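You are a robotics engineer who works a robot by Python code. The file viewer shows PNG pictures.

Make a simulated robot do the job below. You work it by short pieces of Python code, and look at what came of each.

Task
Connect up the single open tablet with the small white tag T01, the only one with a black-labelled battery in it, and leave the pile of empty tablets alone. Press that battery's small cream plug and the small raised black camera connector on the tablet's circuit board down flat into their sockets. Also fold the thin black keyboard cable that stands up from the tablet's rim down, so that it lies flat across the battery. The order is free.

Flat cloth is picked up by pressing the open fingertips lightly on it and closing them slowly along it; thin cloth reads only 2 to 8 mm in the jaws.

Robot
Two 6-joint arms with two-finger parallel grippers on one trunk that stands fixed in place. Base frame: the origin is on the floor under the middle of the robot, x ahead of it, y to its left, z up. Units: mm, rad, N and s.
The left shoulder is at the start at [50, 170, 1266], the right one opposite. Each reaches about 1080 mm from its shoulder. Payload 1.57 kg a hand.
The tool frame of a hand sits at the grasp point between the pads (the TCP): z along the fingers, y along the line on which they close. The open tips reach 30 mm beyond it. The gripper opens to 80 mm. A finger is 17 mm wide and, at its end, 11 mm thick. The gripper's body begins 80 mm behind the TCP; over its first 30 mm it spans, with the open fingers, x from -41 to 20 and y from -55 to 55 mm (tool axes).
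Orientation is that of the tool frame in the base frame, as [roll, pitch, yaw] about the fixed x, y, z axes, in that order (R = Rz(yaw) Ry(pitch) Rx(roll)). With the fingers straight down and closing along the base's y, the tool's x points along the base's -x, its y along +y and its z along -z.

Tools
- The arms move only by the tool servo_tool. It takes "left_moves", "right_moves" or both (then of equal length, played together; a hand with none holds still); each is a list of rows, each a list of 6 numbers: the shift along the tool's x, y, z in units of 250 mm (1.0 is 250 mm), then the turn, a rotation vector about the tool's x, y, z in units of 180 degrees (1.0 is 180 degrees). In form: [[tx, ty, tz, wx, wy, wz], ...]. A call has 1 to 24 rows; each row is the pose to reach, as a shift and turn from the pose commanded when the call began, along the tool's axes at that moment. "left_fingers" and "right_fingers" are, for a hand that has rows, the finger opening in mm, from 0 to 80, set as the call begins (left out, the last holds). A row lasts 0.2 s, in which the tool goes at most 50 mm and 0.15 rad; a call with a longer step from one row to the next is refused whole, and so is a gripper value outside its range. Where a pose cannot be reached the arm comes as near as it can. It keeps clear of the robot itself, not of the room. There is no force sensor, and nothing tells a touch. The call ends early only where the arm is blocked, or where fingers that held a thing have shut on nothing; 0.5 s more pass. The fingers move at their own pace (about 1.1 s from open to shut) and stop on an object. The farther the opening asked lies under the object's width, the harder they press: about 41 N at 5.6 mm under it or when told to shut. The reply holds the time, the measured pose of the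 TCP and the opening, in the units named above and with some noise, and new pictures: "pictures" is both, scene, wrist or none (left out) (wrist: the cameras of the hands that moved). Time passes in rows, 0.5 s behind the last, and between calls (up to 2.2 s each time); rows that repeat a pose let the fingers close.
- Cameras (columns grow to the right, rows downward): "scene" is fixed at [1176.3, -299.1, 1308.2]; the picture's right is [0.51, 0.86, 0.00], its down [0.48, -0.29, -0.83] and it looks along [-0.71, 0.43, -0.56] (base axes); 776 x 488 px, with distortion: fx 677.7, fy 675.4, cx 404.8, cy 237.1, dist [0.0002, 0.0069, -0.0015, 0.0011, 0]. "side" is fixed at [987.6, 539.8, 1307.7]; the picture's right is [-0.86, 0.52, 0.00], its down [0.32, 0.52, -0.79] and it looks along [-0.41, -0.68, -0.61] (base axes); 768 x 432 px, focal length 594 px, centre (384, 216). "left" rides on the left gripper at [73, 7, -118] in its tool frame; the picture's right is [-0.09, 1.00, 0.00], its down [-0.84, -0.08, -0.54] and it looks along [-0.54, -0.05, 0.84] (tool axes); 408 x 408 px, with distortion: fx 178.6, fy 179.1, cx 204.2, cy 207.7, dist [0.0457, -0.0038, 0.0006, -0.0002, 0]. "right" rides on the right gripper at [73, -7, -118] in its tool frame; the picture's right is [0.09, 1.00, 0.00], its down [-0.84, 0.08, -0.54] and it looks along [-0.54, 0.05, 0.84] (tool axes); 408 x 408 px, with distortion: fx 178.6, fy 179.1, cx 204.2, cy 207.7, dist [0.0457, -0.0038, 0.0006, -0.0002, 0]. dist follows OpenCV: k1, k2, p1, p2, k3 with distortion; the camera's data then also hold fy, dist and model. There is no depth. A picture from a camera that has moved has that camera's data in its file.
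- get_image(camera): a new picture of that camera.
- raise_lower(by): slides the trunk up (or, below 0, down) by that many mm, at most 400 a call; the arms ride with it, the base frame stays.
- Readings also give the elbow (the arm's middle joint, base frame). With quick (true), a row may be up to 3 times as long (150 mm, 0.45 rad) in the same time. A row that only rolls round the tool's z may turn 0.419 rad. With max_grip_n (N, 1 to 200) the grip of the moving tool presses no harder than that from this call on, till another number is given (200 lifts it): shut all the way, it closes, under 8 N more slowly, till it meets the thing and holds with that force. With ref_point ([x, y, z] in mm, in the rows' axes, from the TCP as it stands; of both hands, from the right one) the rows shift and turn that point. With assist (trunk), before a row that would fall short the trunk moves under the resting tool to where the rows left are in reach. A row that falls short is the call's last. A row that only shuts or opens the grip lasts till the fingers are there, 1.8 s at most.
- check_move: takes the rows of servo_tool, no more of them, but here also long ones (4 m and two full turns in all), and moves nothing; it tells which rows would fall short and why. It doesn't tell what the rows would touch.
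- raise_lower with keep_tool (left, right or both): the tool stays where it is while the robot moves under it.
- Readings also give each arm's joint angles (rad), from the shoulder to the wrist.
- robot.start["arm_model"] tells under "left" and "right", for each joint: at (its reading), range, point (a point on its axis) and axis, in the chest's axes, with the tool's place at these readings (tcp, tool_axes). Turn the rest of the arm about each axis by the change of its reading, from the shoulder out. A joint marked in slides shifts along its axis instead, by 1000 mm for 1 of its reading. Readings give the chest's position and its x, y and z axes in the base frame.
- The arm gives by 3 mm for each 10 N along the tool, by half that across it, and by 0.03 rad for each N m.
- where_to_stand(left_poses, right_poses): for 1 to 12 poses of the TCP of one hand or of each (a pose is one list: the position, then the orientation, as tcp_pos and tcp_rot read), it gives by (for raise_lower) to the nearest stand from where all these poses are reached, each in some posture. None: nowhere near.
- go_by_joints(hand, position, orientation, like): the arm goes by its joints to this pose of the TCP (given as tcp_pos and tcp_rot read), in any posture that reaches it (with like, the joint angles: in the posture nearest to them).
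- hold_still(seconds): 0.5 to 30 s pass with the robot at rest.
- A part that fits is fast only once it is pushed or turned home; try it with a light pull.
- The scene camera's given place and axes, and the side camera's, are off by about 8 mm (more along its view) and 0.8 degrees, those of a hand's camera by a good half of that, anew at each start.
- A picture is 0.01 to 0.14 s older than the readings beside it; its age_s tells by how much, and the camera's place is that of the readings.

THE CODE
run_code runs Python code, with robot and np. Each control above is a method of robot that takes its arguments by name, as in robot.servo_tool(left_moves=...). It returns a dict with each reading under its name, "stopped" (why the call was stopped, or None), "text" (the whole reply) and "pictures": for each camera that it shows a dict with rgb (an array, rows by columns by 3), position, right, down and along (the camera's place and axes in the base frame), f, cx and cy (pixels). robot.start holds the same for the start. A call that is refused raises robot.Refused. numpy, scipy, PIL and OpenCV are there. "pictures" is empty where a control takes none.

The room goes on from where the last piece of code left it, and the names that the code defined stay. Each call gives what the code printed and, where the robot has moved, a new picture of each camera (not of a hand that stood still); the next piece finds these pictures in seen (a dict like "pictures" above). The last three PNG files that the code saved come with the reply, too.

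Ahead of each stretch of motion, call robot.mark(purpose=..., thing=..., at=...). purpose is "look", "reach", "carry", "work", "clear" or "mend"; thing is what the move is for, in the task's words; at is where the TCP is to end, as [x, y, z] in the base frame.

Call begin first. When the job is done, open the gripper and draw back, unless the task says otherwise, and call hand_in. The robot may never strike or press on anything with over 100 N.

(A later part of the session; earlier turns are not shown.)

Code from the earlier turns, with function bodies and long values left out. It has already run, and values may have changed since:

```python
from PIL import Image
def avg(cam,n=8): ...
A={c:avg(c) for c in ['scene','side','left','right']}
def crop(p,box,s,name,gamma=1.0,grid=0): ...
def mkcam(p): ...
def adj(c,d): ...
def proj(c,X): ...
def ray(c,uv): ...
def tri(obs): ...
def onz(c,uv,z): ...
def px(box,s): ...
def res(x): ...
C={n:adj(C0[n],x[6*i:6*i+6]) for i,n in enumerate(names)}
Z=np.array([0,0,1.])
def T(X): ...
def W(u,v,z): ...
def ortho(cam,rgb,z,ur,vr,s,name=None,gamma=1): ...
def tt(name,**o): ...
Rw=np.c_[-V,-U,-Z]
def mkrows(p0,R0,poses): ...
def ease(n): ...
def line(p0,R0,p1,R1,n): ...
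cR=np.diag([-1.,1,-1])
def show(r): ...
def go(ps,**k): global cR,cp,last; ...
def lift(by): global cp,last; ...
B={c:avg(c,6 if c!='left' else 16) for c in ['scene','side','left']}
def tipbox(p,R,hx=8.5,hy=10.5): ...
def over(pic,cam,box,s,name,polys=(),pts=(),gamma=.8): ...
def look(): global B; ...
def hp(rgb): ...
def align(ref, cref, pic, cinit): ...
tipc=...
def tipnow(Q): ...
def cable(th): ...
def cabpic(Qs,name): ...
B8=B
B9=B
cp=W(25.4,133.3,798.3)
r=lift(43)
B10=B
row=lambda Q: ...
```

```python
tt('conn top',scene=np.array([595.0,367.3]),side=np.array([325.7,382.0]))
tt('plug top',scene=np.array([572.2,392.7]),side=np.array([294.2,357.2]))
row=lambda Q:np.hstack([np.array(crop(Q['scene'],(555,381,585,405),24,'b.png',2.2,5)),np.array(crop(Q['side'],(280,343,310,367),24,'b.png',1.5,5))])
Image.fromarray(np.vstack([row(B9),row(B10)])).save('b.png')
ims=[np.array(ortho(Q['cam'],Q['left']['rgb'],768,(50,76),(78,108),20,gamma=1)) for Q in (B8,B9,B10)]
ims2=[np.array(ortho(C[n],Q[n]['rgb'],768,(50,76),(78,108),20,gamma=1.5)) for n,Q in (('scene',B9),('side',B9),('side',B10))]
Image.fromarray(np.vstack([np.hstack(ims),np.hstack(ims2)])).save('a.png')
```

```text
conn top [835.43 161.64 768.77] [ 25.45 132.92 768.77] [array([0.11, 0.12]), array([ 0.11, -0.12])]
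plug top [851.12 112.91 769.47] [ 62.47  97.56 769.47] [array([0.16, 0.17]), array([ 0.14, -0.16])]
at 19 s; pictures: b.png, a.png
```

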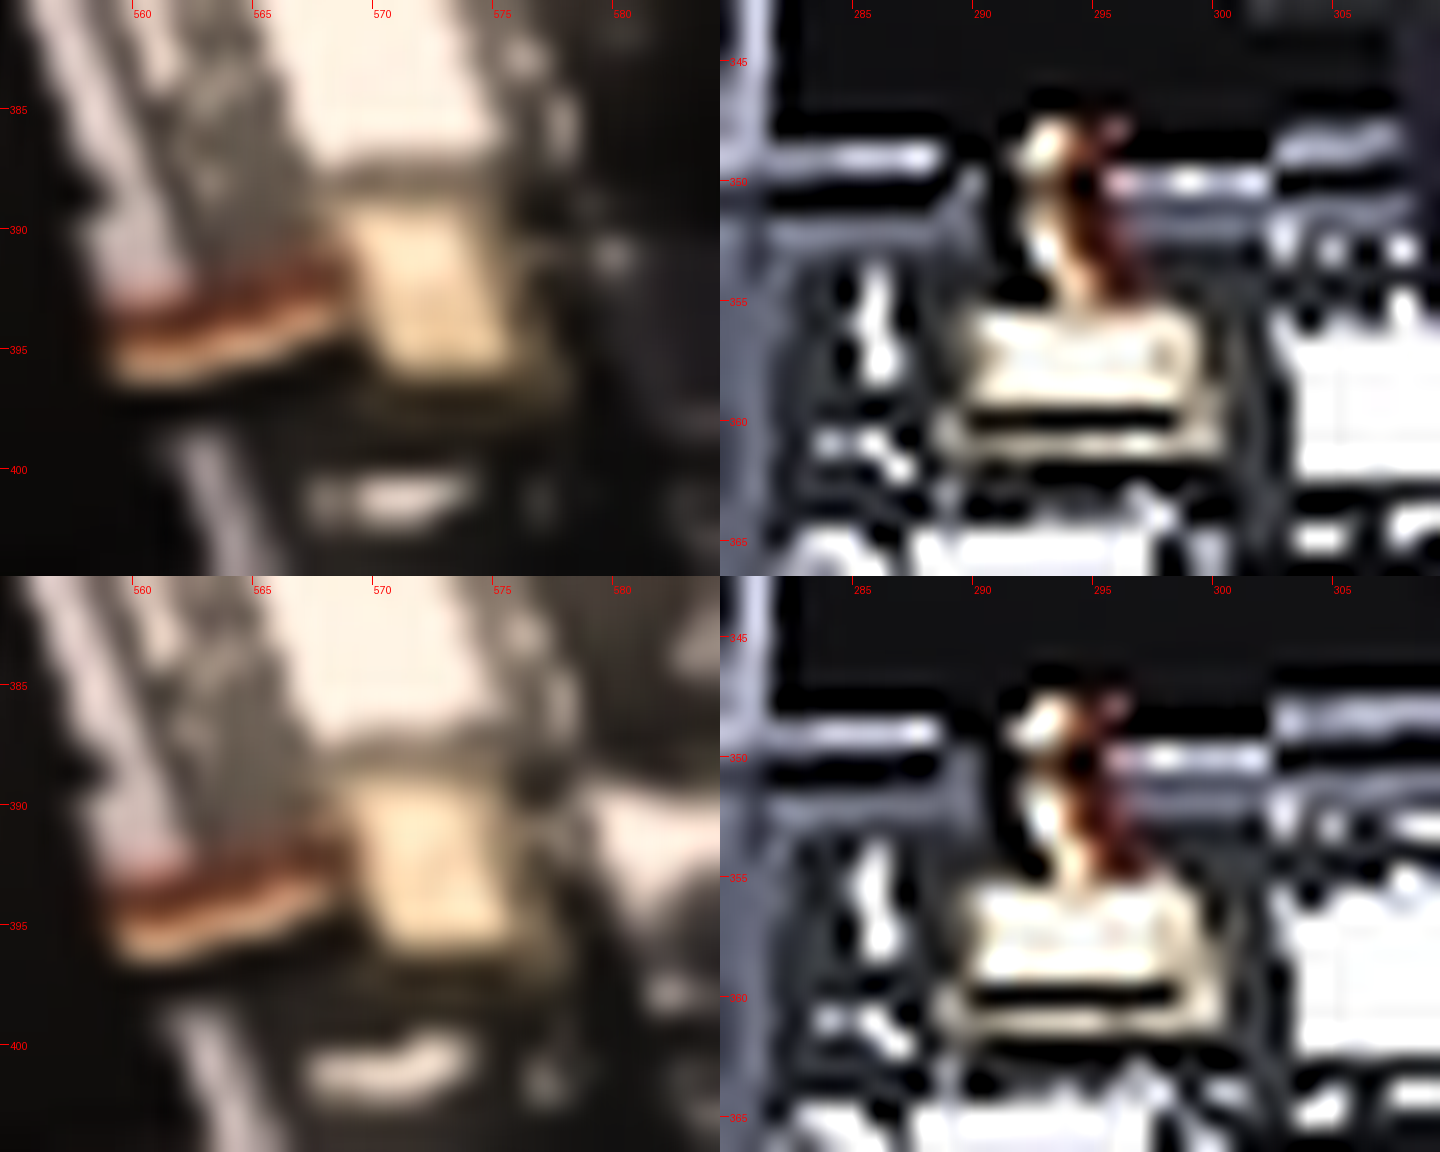

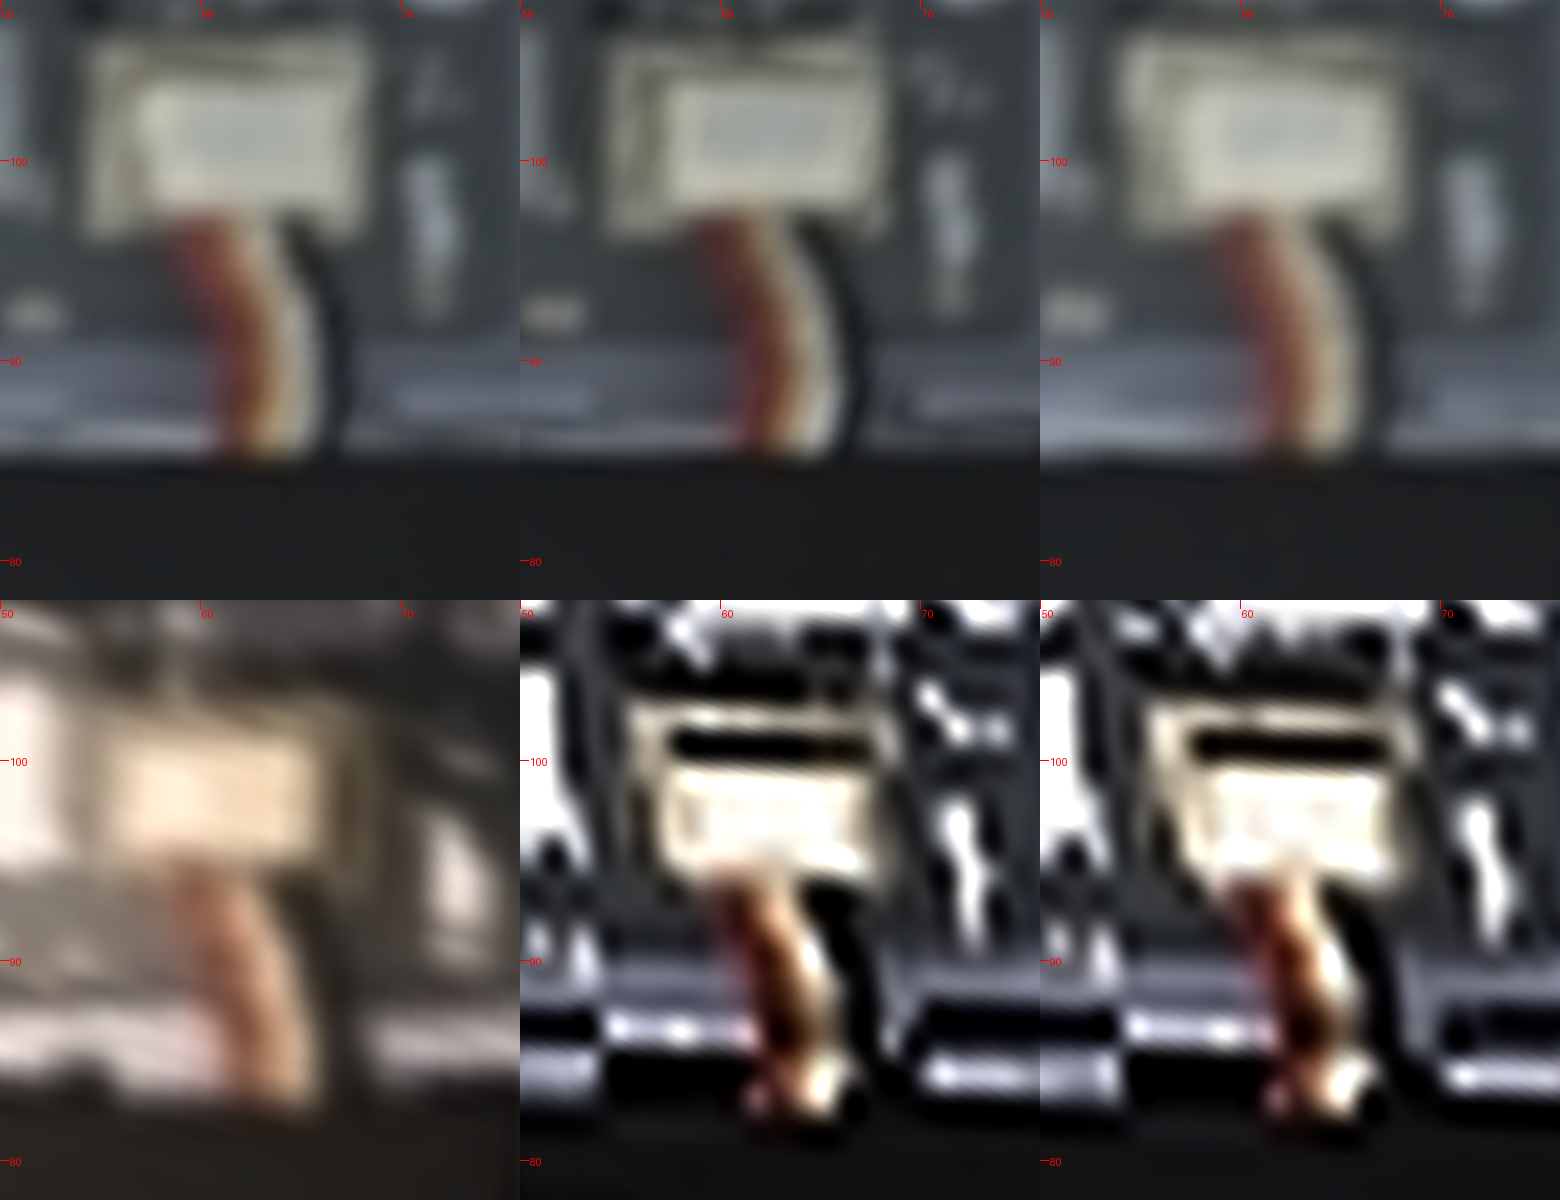

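```python
cp=W(24.8,133.8,842.2)
robot.mark(purpose='mend',thing='thin black keyboard cable',at=list(W(11,46,799)))
go(line(cp,cR,W(11,46,842.2),Rw,6))
look();B['cam']=tipnow(B);B11=B
t_=T(B['cam']['pos']+B['cam']['R'].T@tipc)
if abs(t_[0]-11)<3 and abs(t_[1]-46)<3 and abs(t_[2]-812.2)<2:
    r=lift(round(768.9-t_[2],1));print(r['trunk travel left (down, up)'])
    look();B['cam']=tipnow(B);B12=B
cabpic([B11,B],'a.png')
crop(B['left'],(150,90,270,210),8,'c.png',.8,10)
```

```text
t 20.8 stop None tcp [781.5  90.  840.8] tipT [ 12.23  44.3  810.8 ] err [ 0.2  -2.12 -1.4 ] rot err [ 1.6 -2.  -1.6] w 0.0 chest [2.5, -0.1, 1061.8]
cam [  5.56 -26.64 953.42] tip [ 11.43  44.49 811.46]
t 21.9 stop None tcp [780.6  90.2 799. ] tipT [ 11.38  44.04 769.  ] err [-0.7  -1.92 -0.6 ] rot err [ 2.6 -2.  -1.6] w 0.1 chest [0.1, -0.7, 1019.5]
[-525.0, 445.0]
cam [  5.93 -26.1  911.32] tip [ 11.68  44.69 769.18]
at 22 s; pictures: scene, right, left, side, a.png, c.png
```

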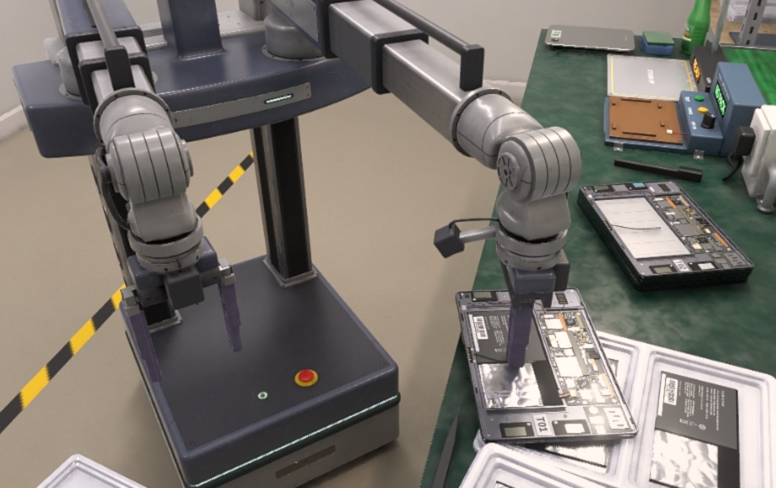

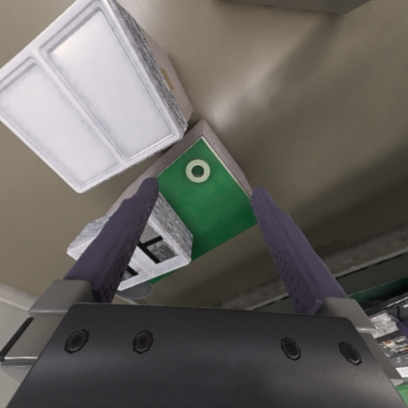

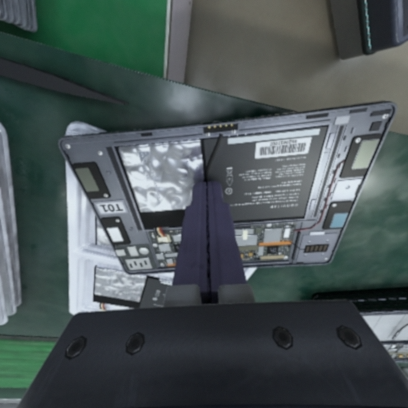

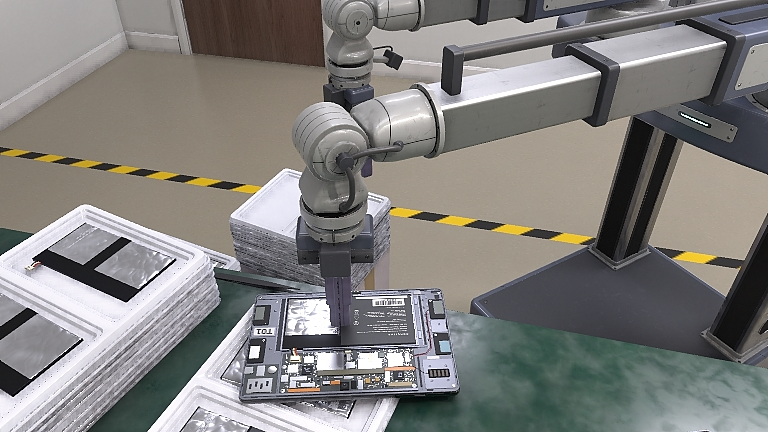

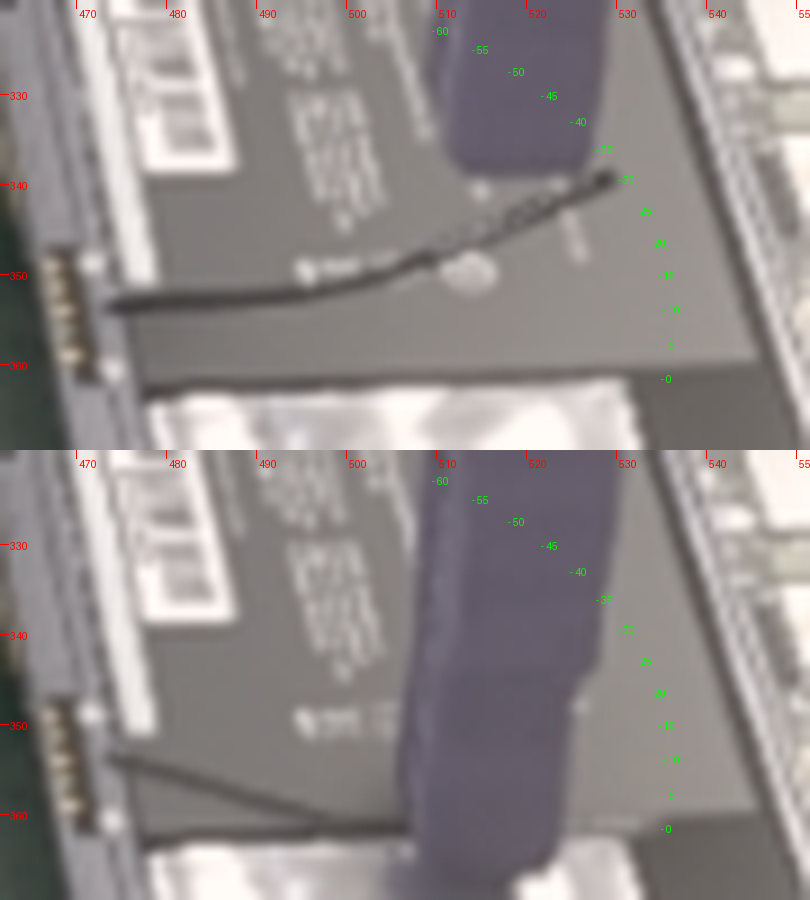

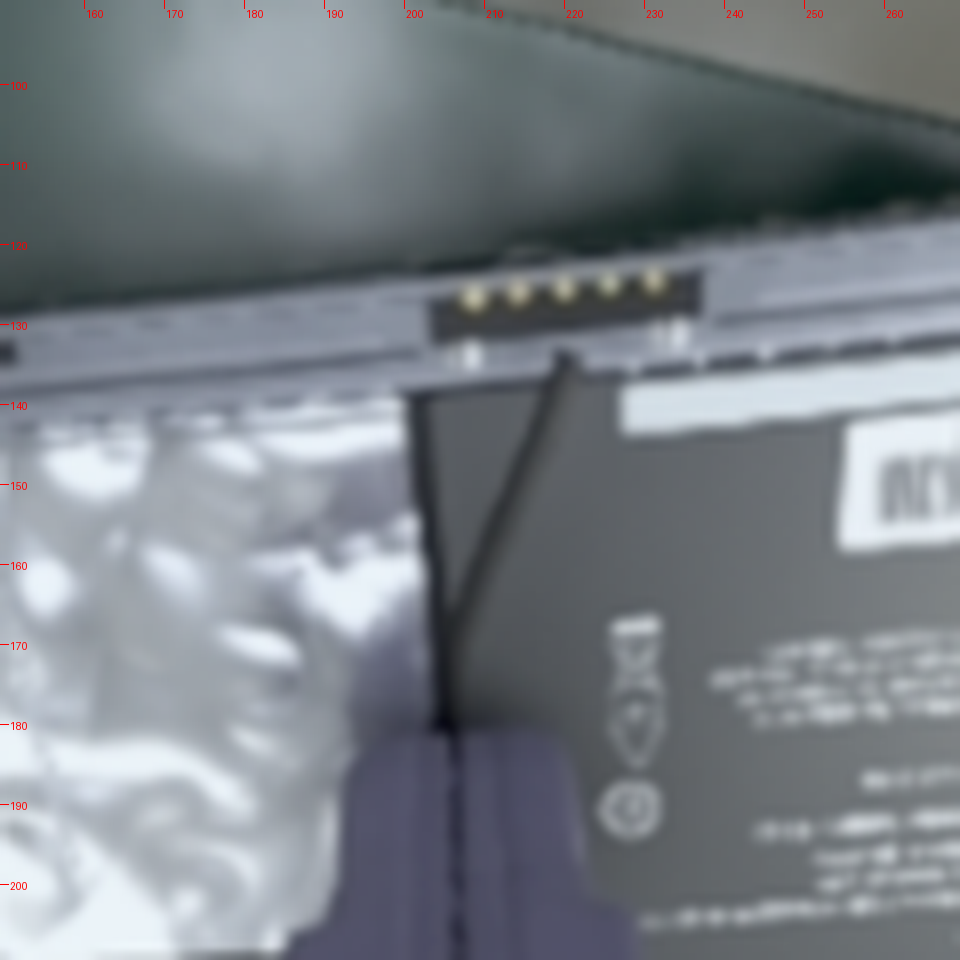

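```python
cp=W(11.5,44.5,799)
robot.mark(purpose='clear',thing='tablet T01',at=list(W(11.5,44.5,949)))
r=lift(150)
look();B13=B
cabpic([B],'a.png')
crop(B['scene'],(540,340,630,410),13,'b.png',1.8,10)
crop(B['side'],(275,285,375,400),10,'c.png',1,10)
```

```text
t 24.1 stop None tcp [780.2  90.7 948.2] tipT [ 10.76  44.23 918.2 ] err [-0.82  0.14 -0.8 ] rot err [ 1.6 -0.  -1.6] w 0.0 chest [-0.3, -0.3, 1169.1]
at 24 s; pictures: scene, right, left, side, a.png, b.png, c.png
```

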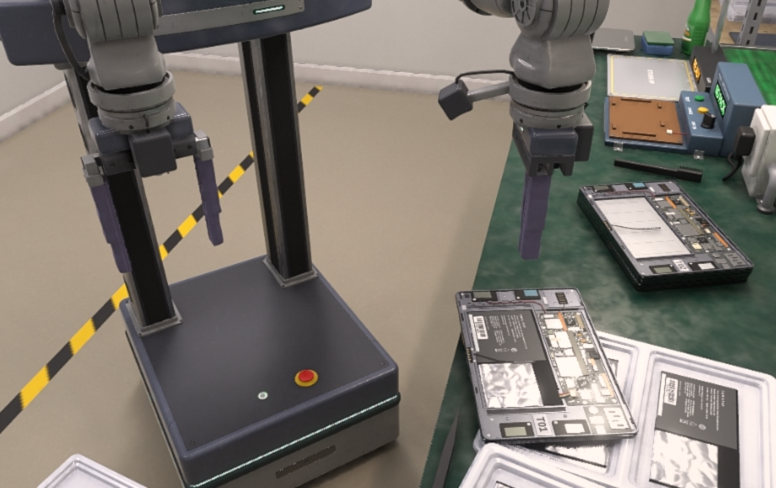

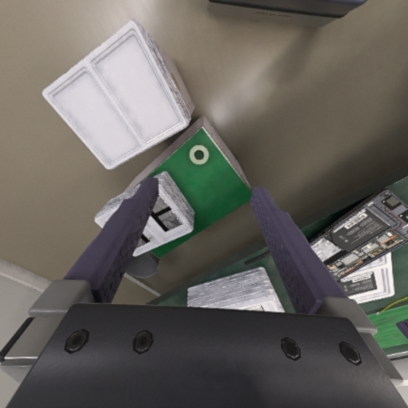

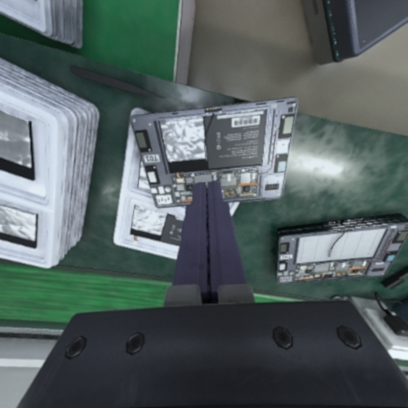

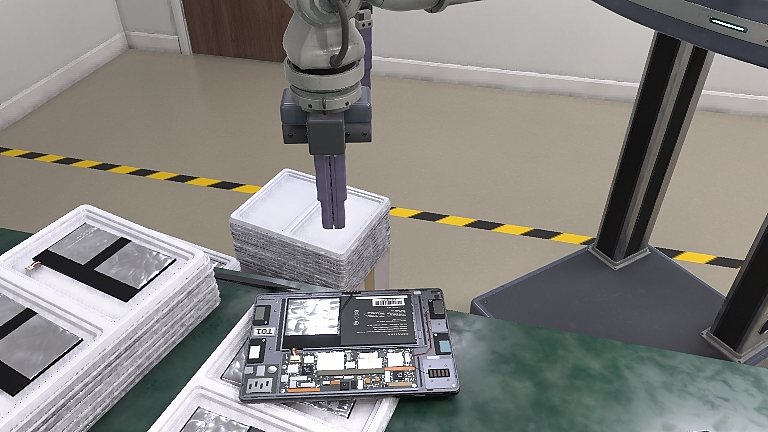

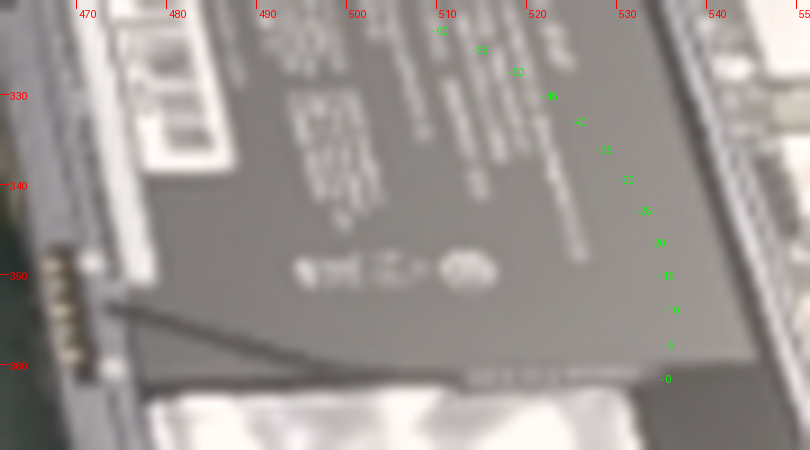

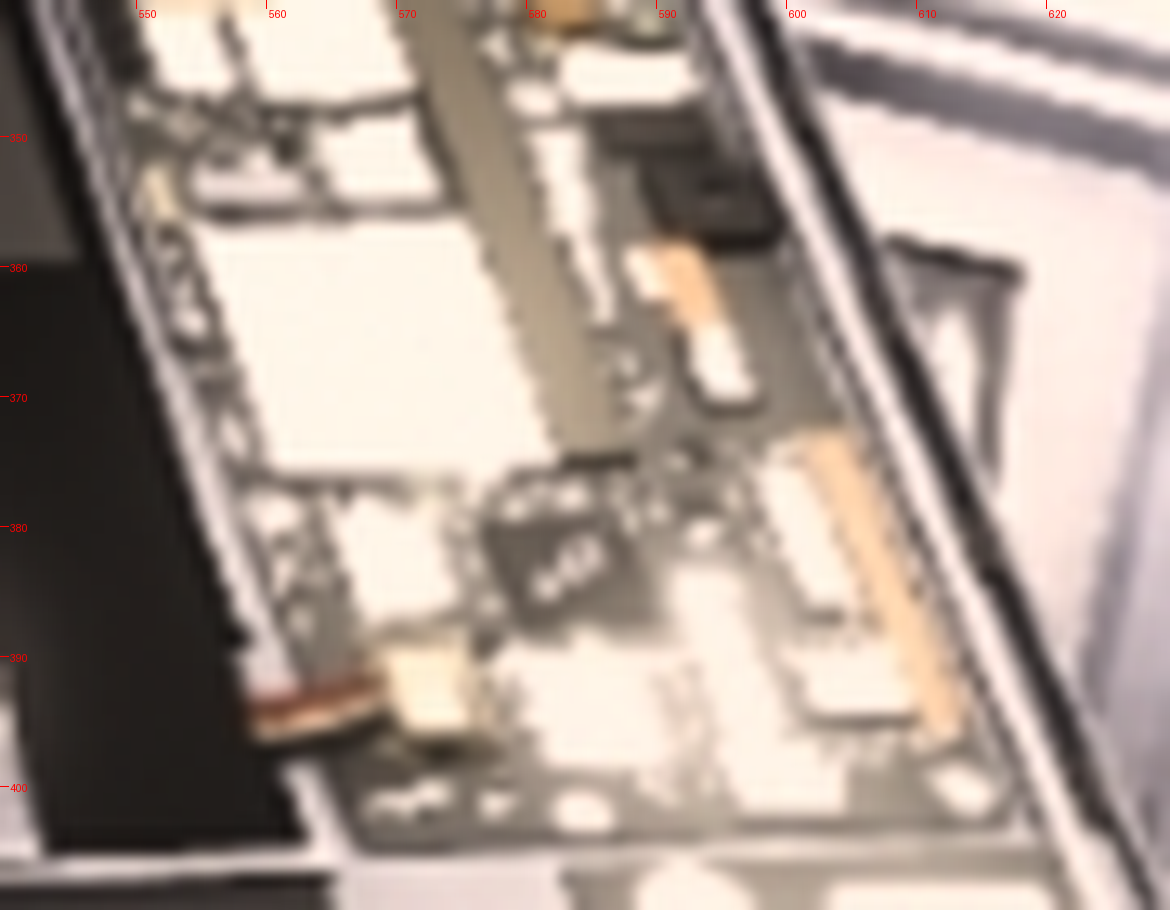

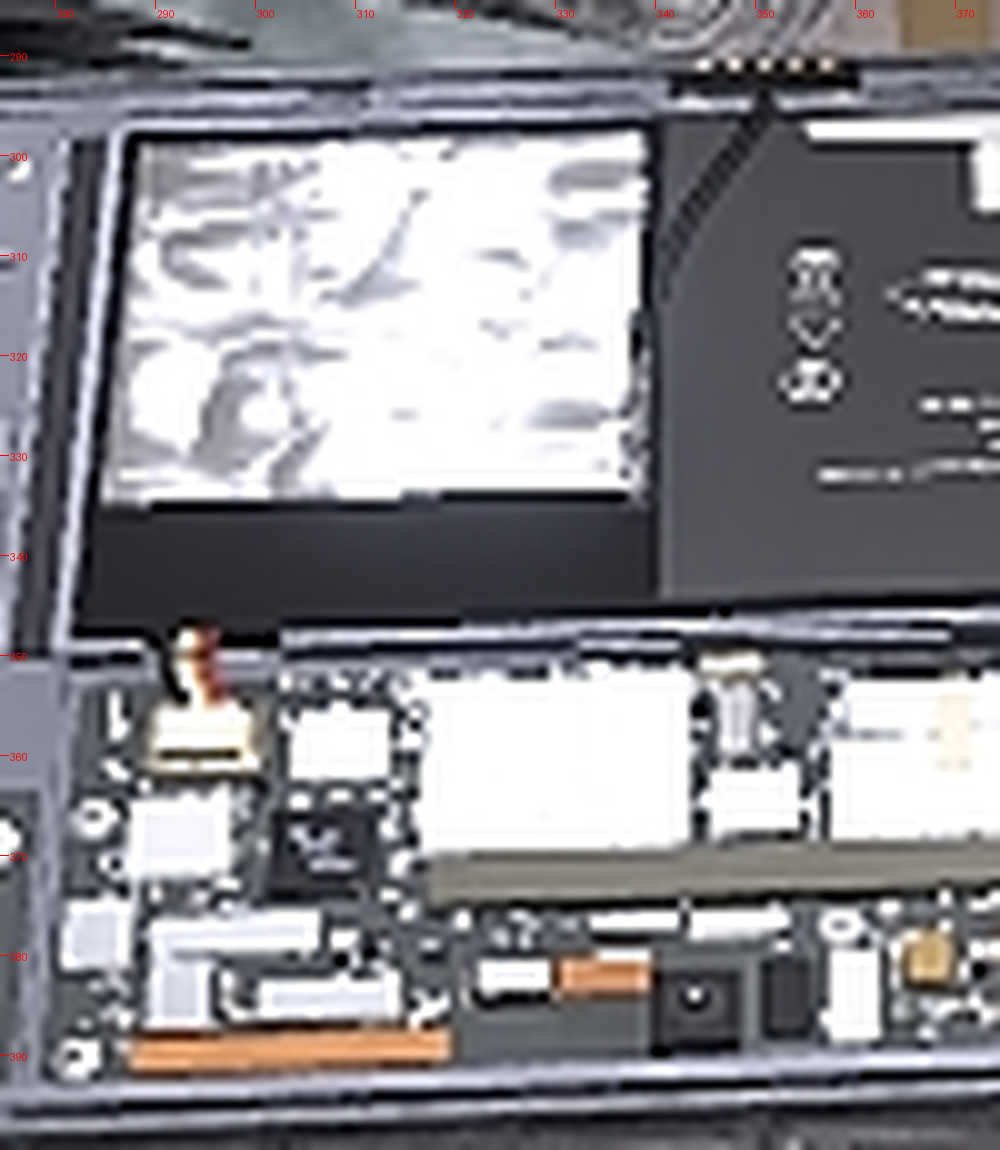

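```python
tgt=np.array([660,104,cp[2]])
robot.mark(purpose='clear',thing='tablet T01',at=list(tgt))
go(line(cp,cR,tgt,Rw,9),left_fingers=80)
look();B14=B
cabpic([B13,B],'a.png')
crop(B['scene'],(540,340,630,410),13,'b.png',1.8,10)
crop(B['side'],(275,285,375,400),10,'c.png',1,10)
```

```text
t 26.3 stop None tcp [659.6 104.2 949.6] tipT [-101.76   -1.32  919.6 ] err [-0.4  0.2  0.6] rot err [-0.6 -2.  -1.6] w 79.8 chest [-0.6, -0.3, 1169.2]
at 26 s; pictures: scene, left, side, a.png, b.png, c.png
```

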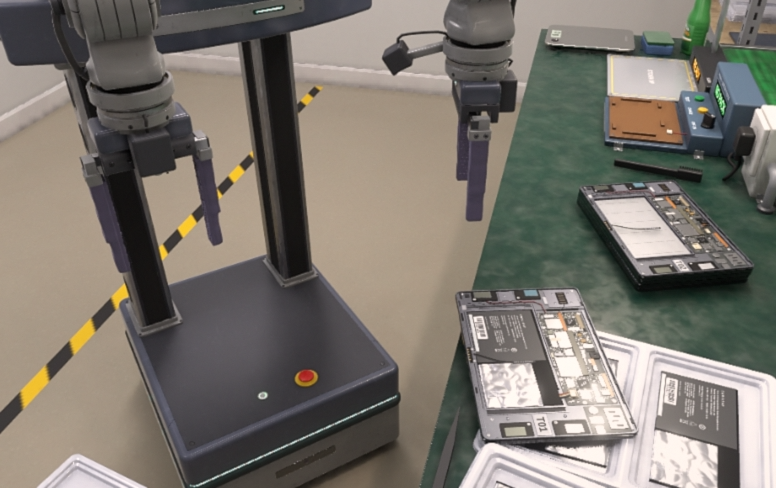

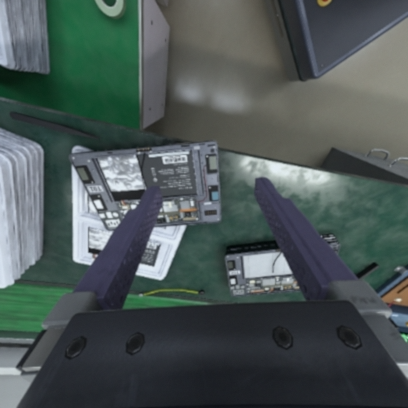

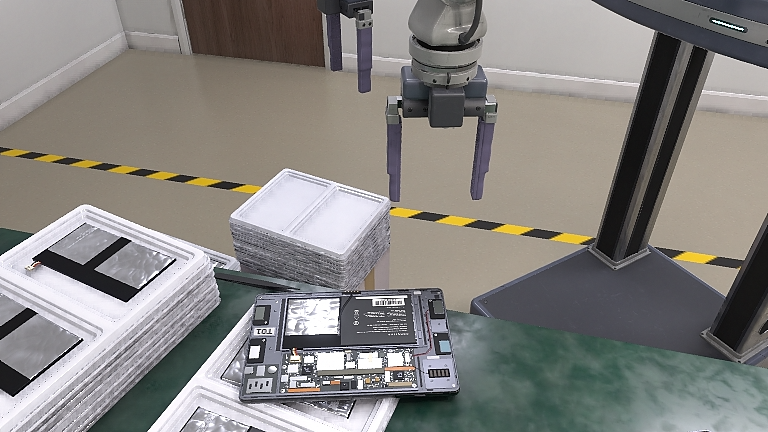

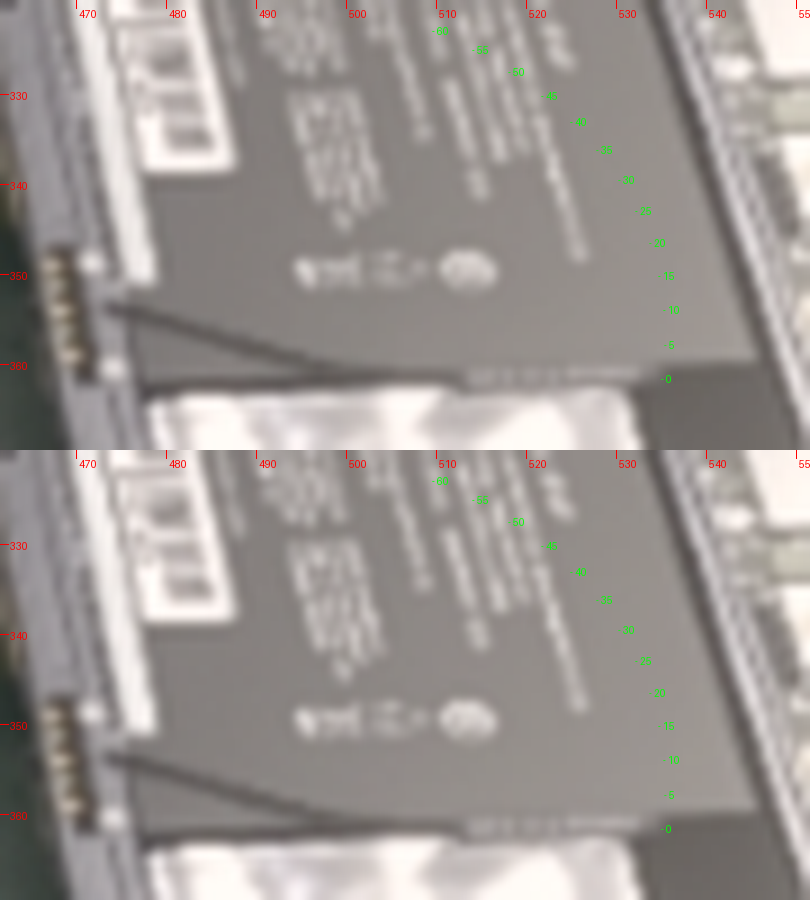

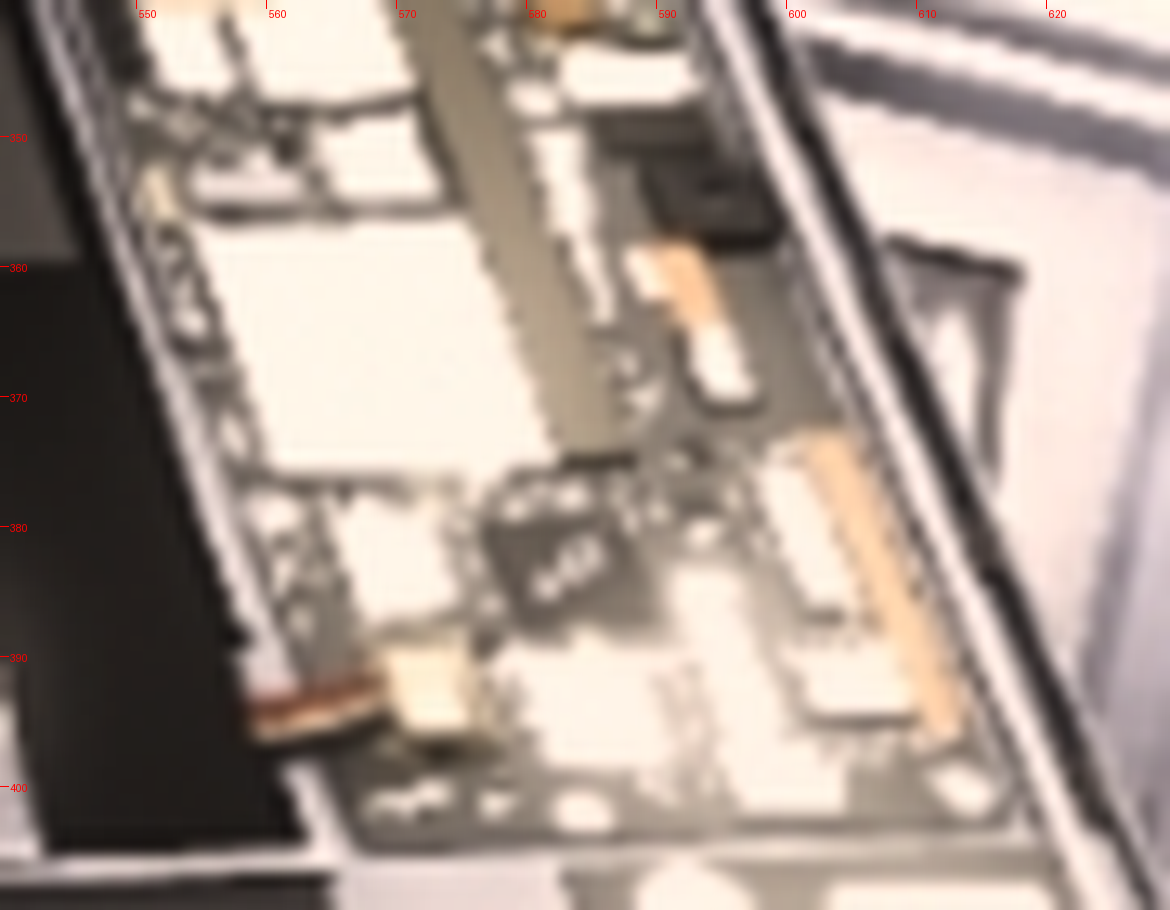

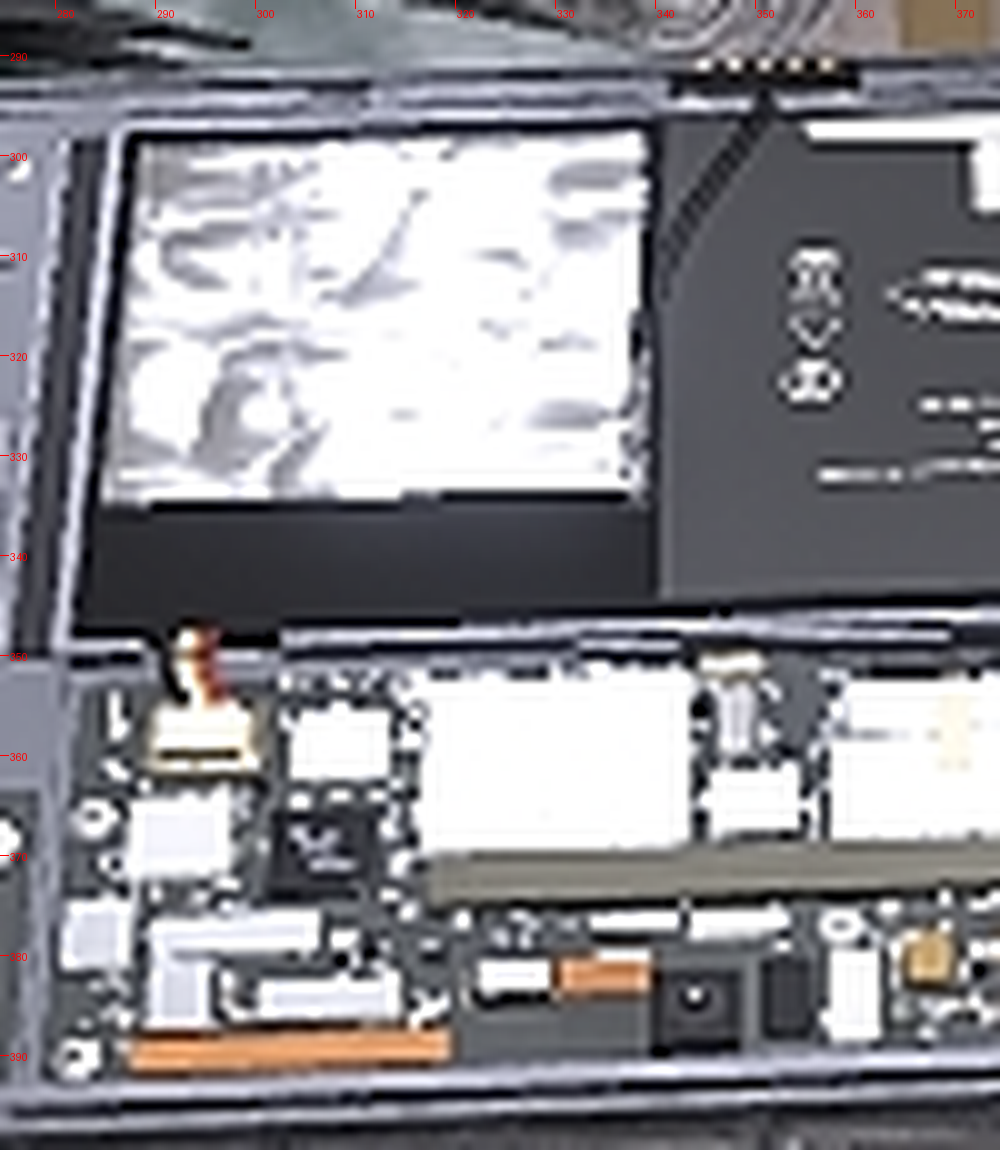

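Request:
hand_in()

```text
Handed in.
```

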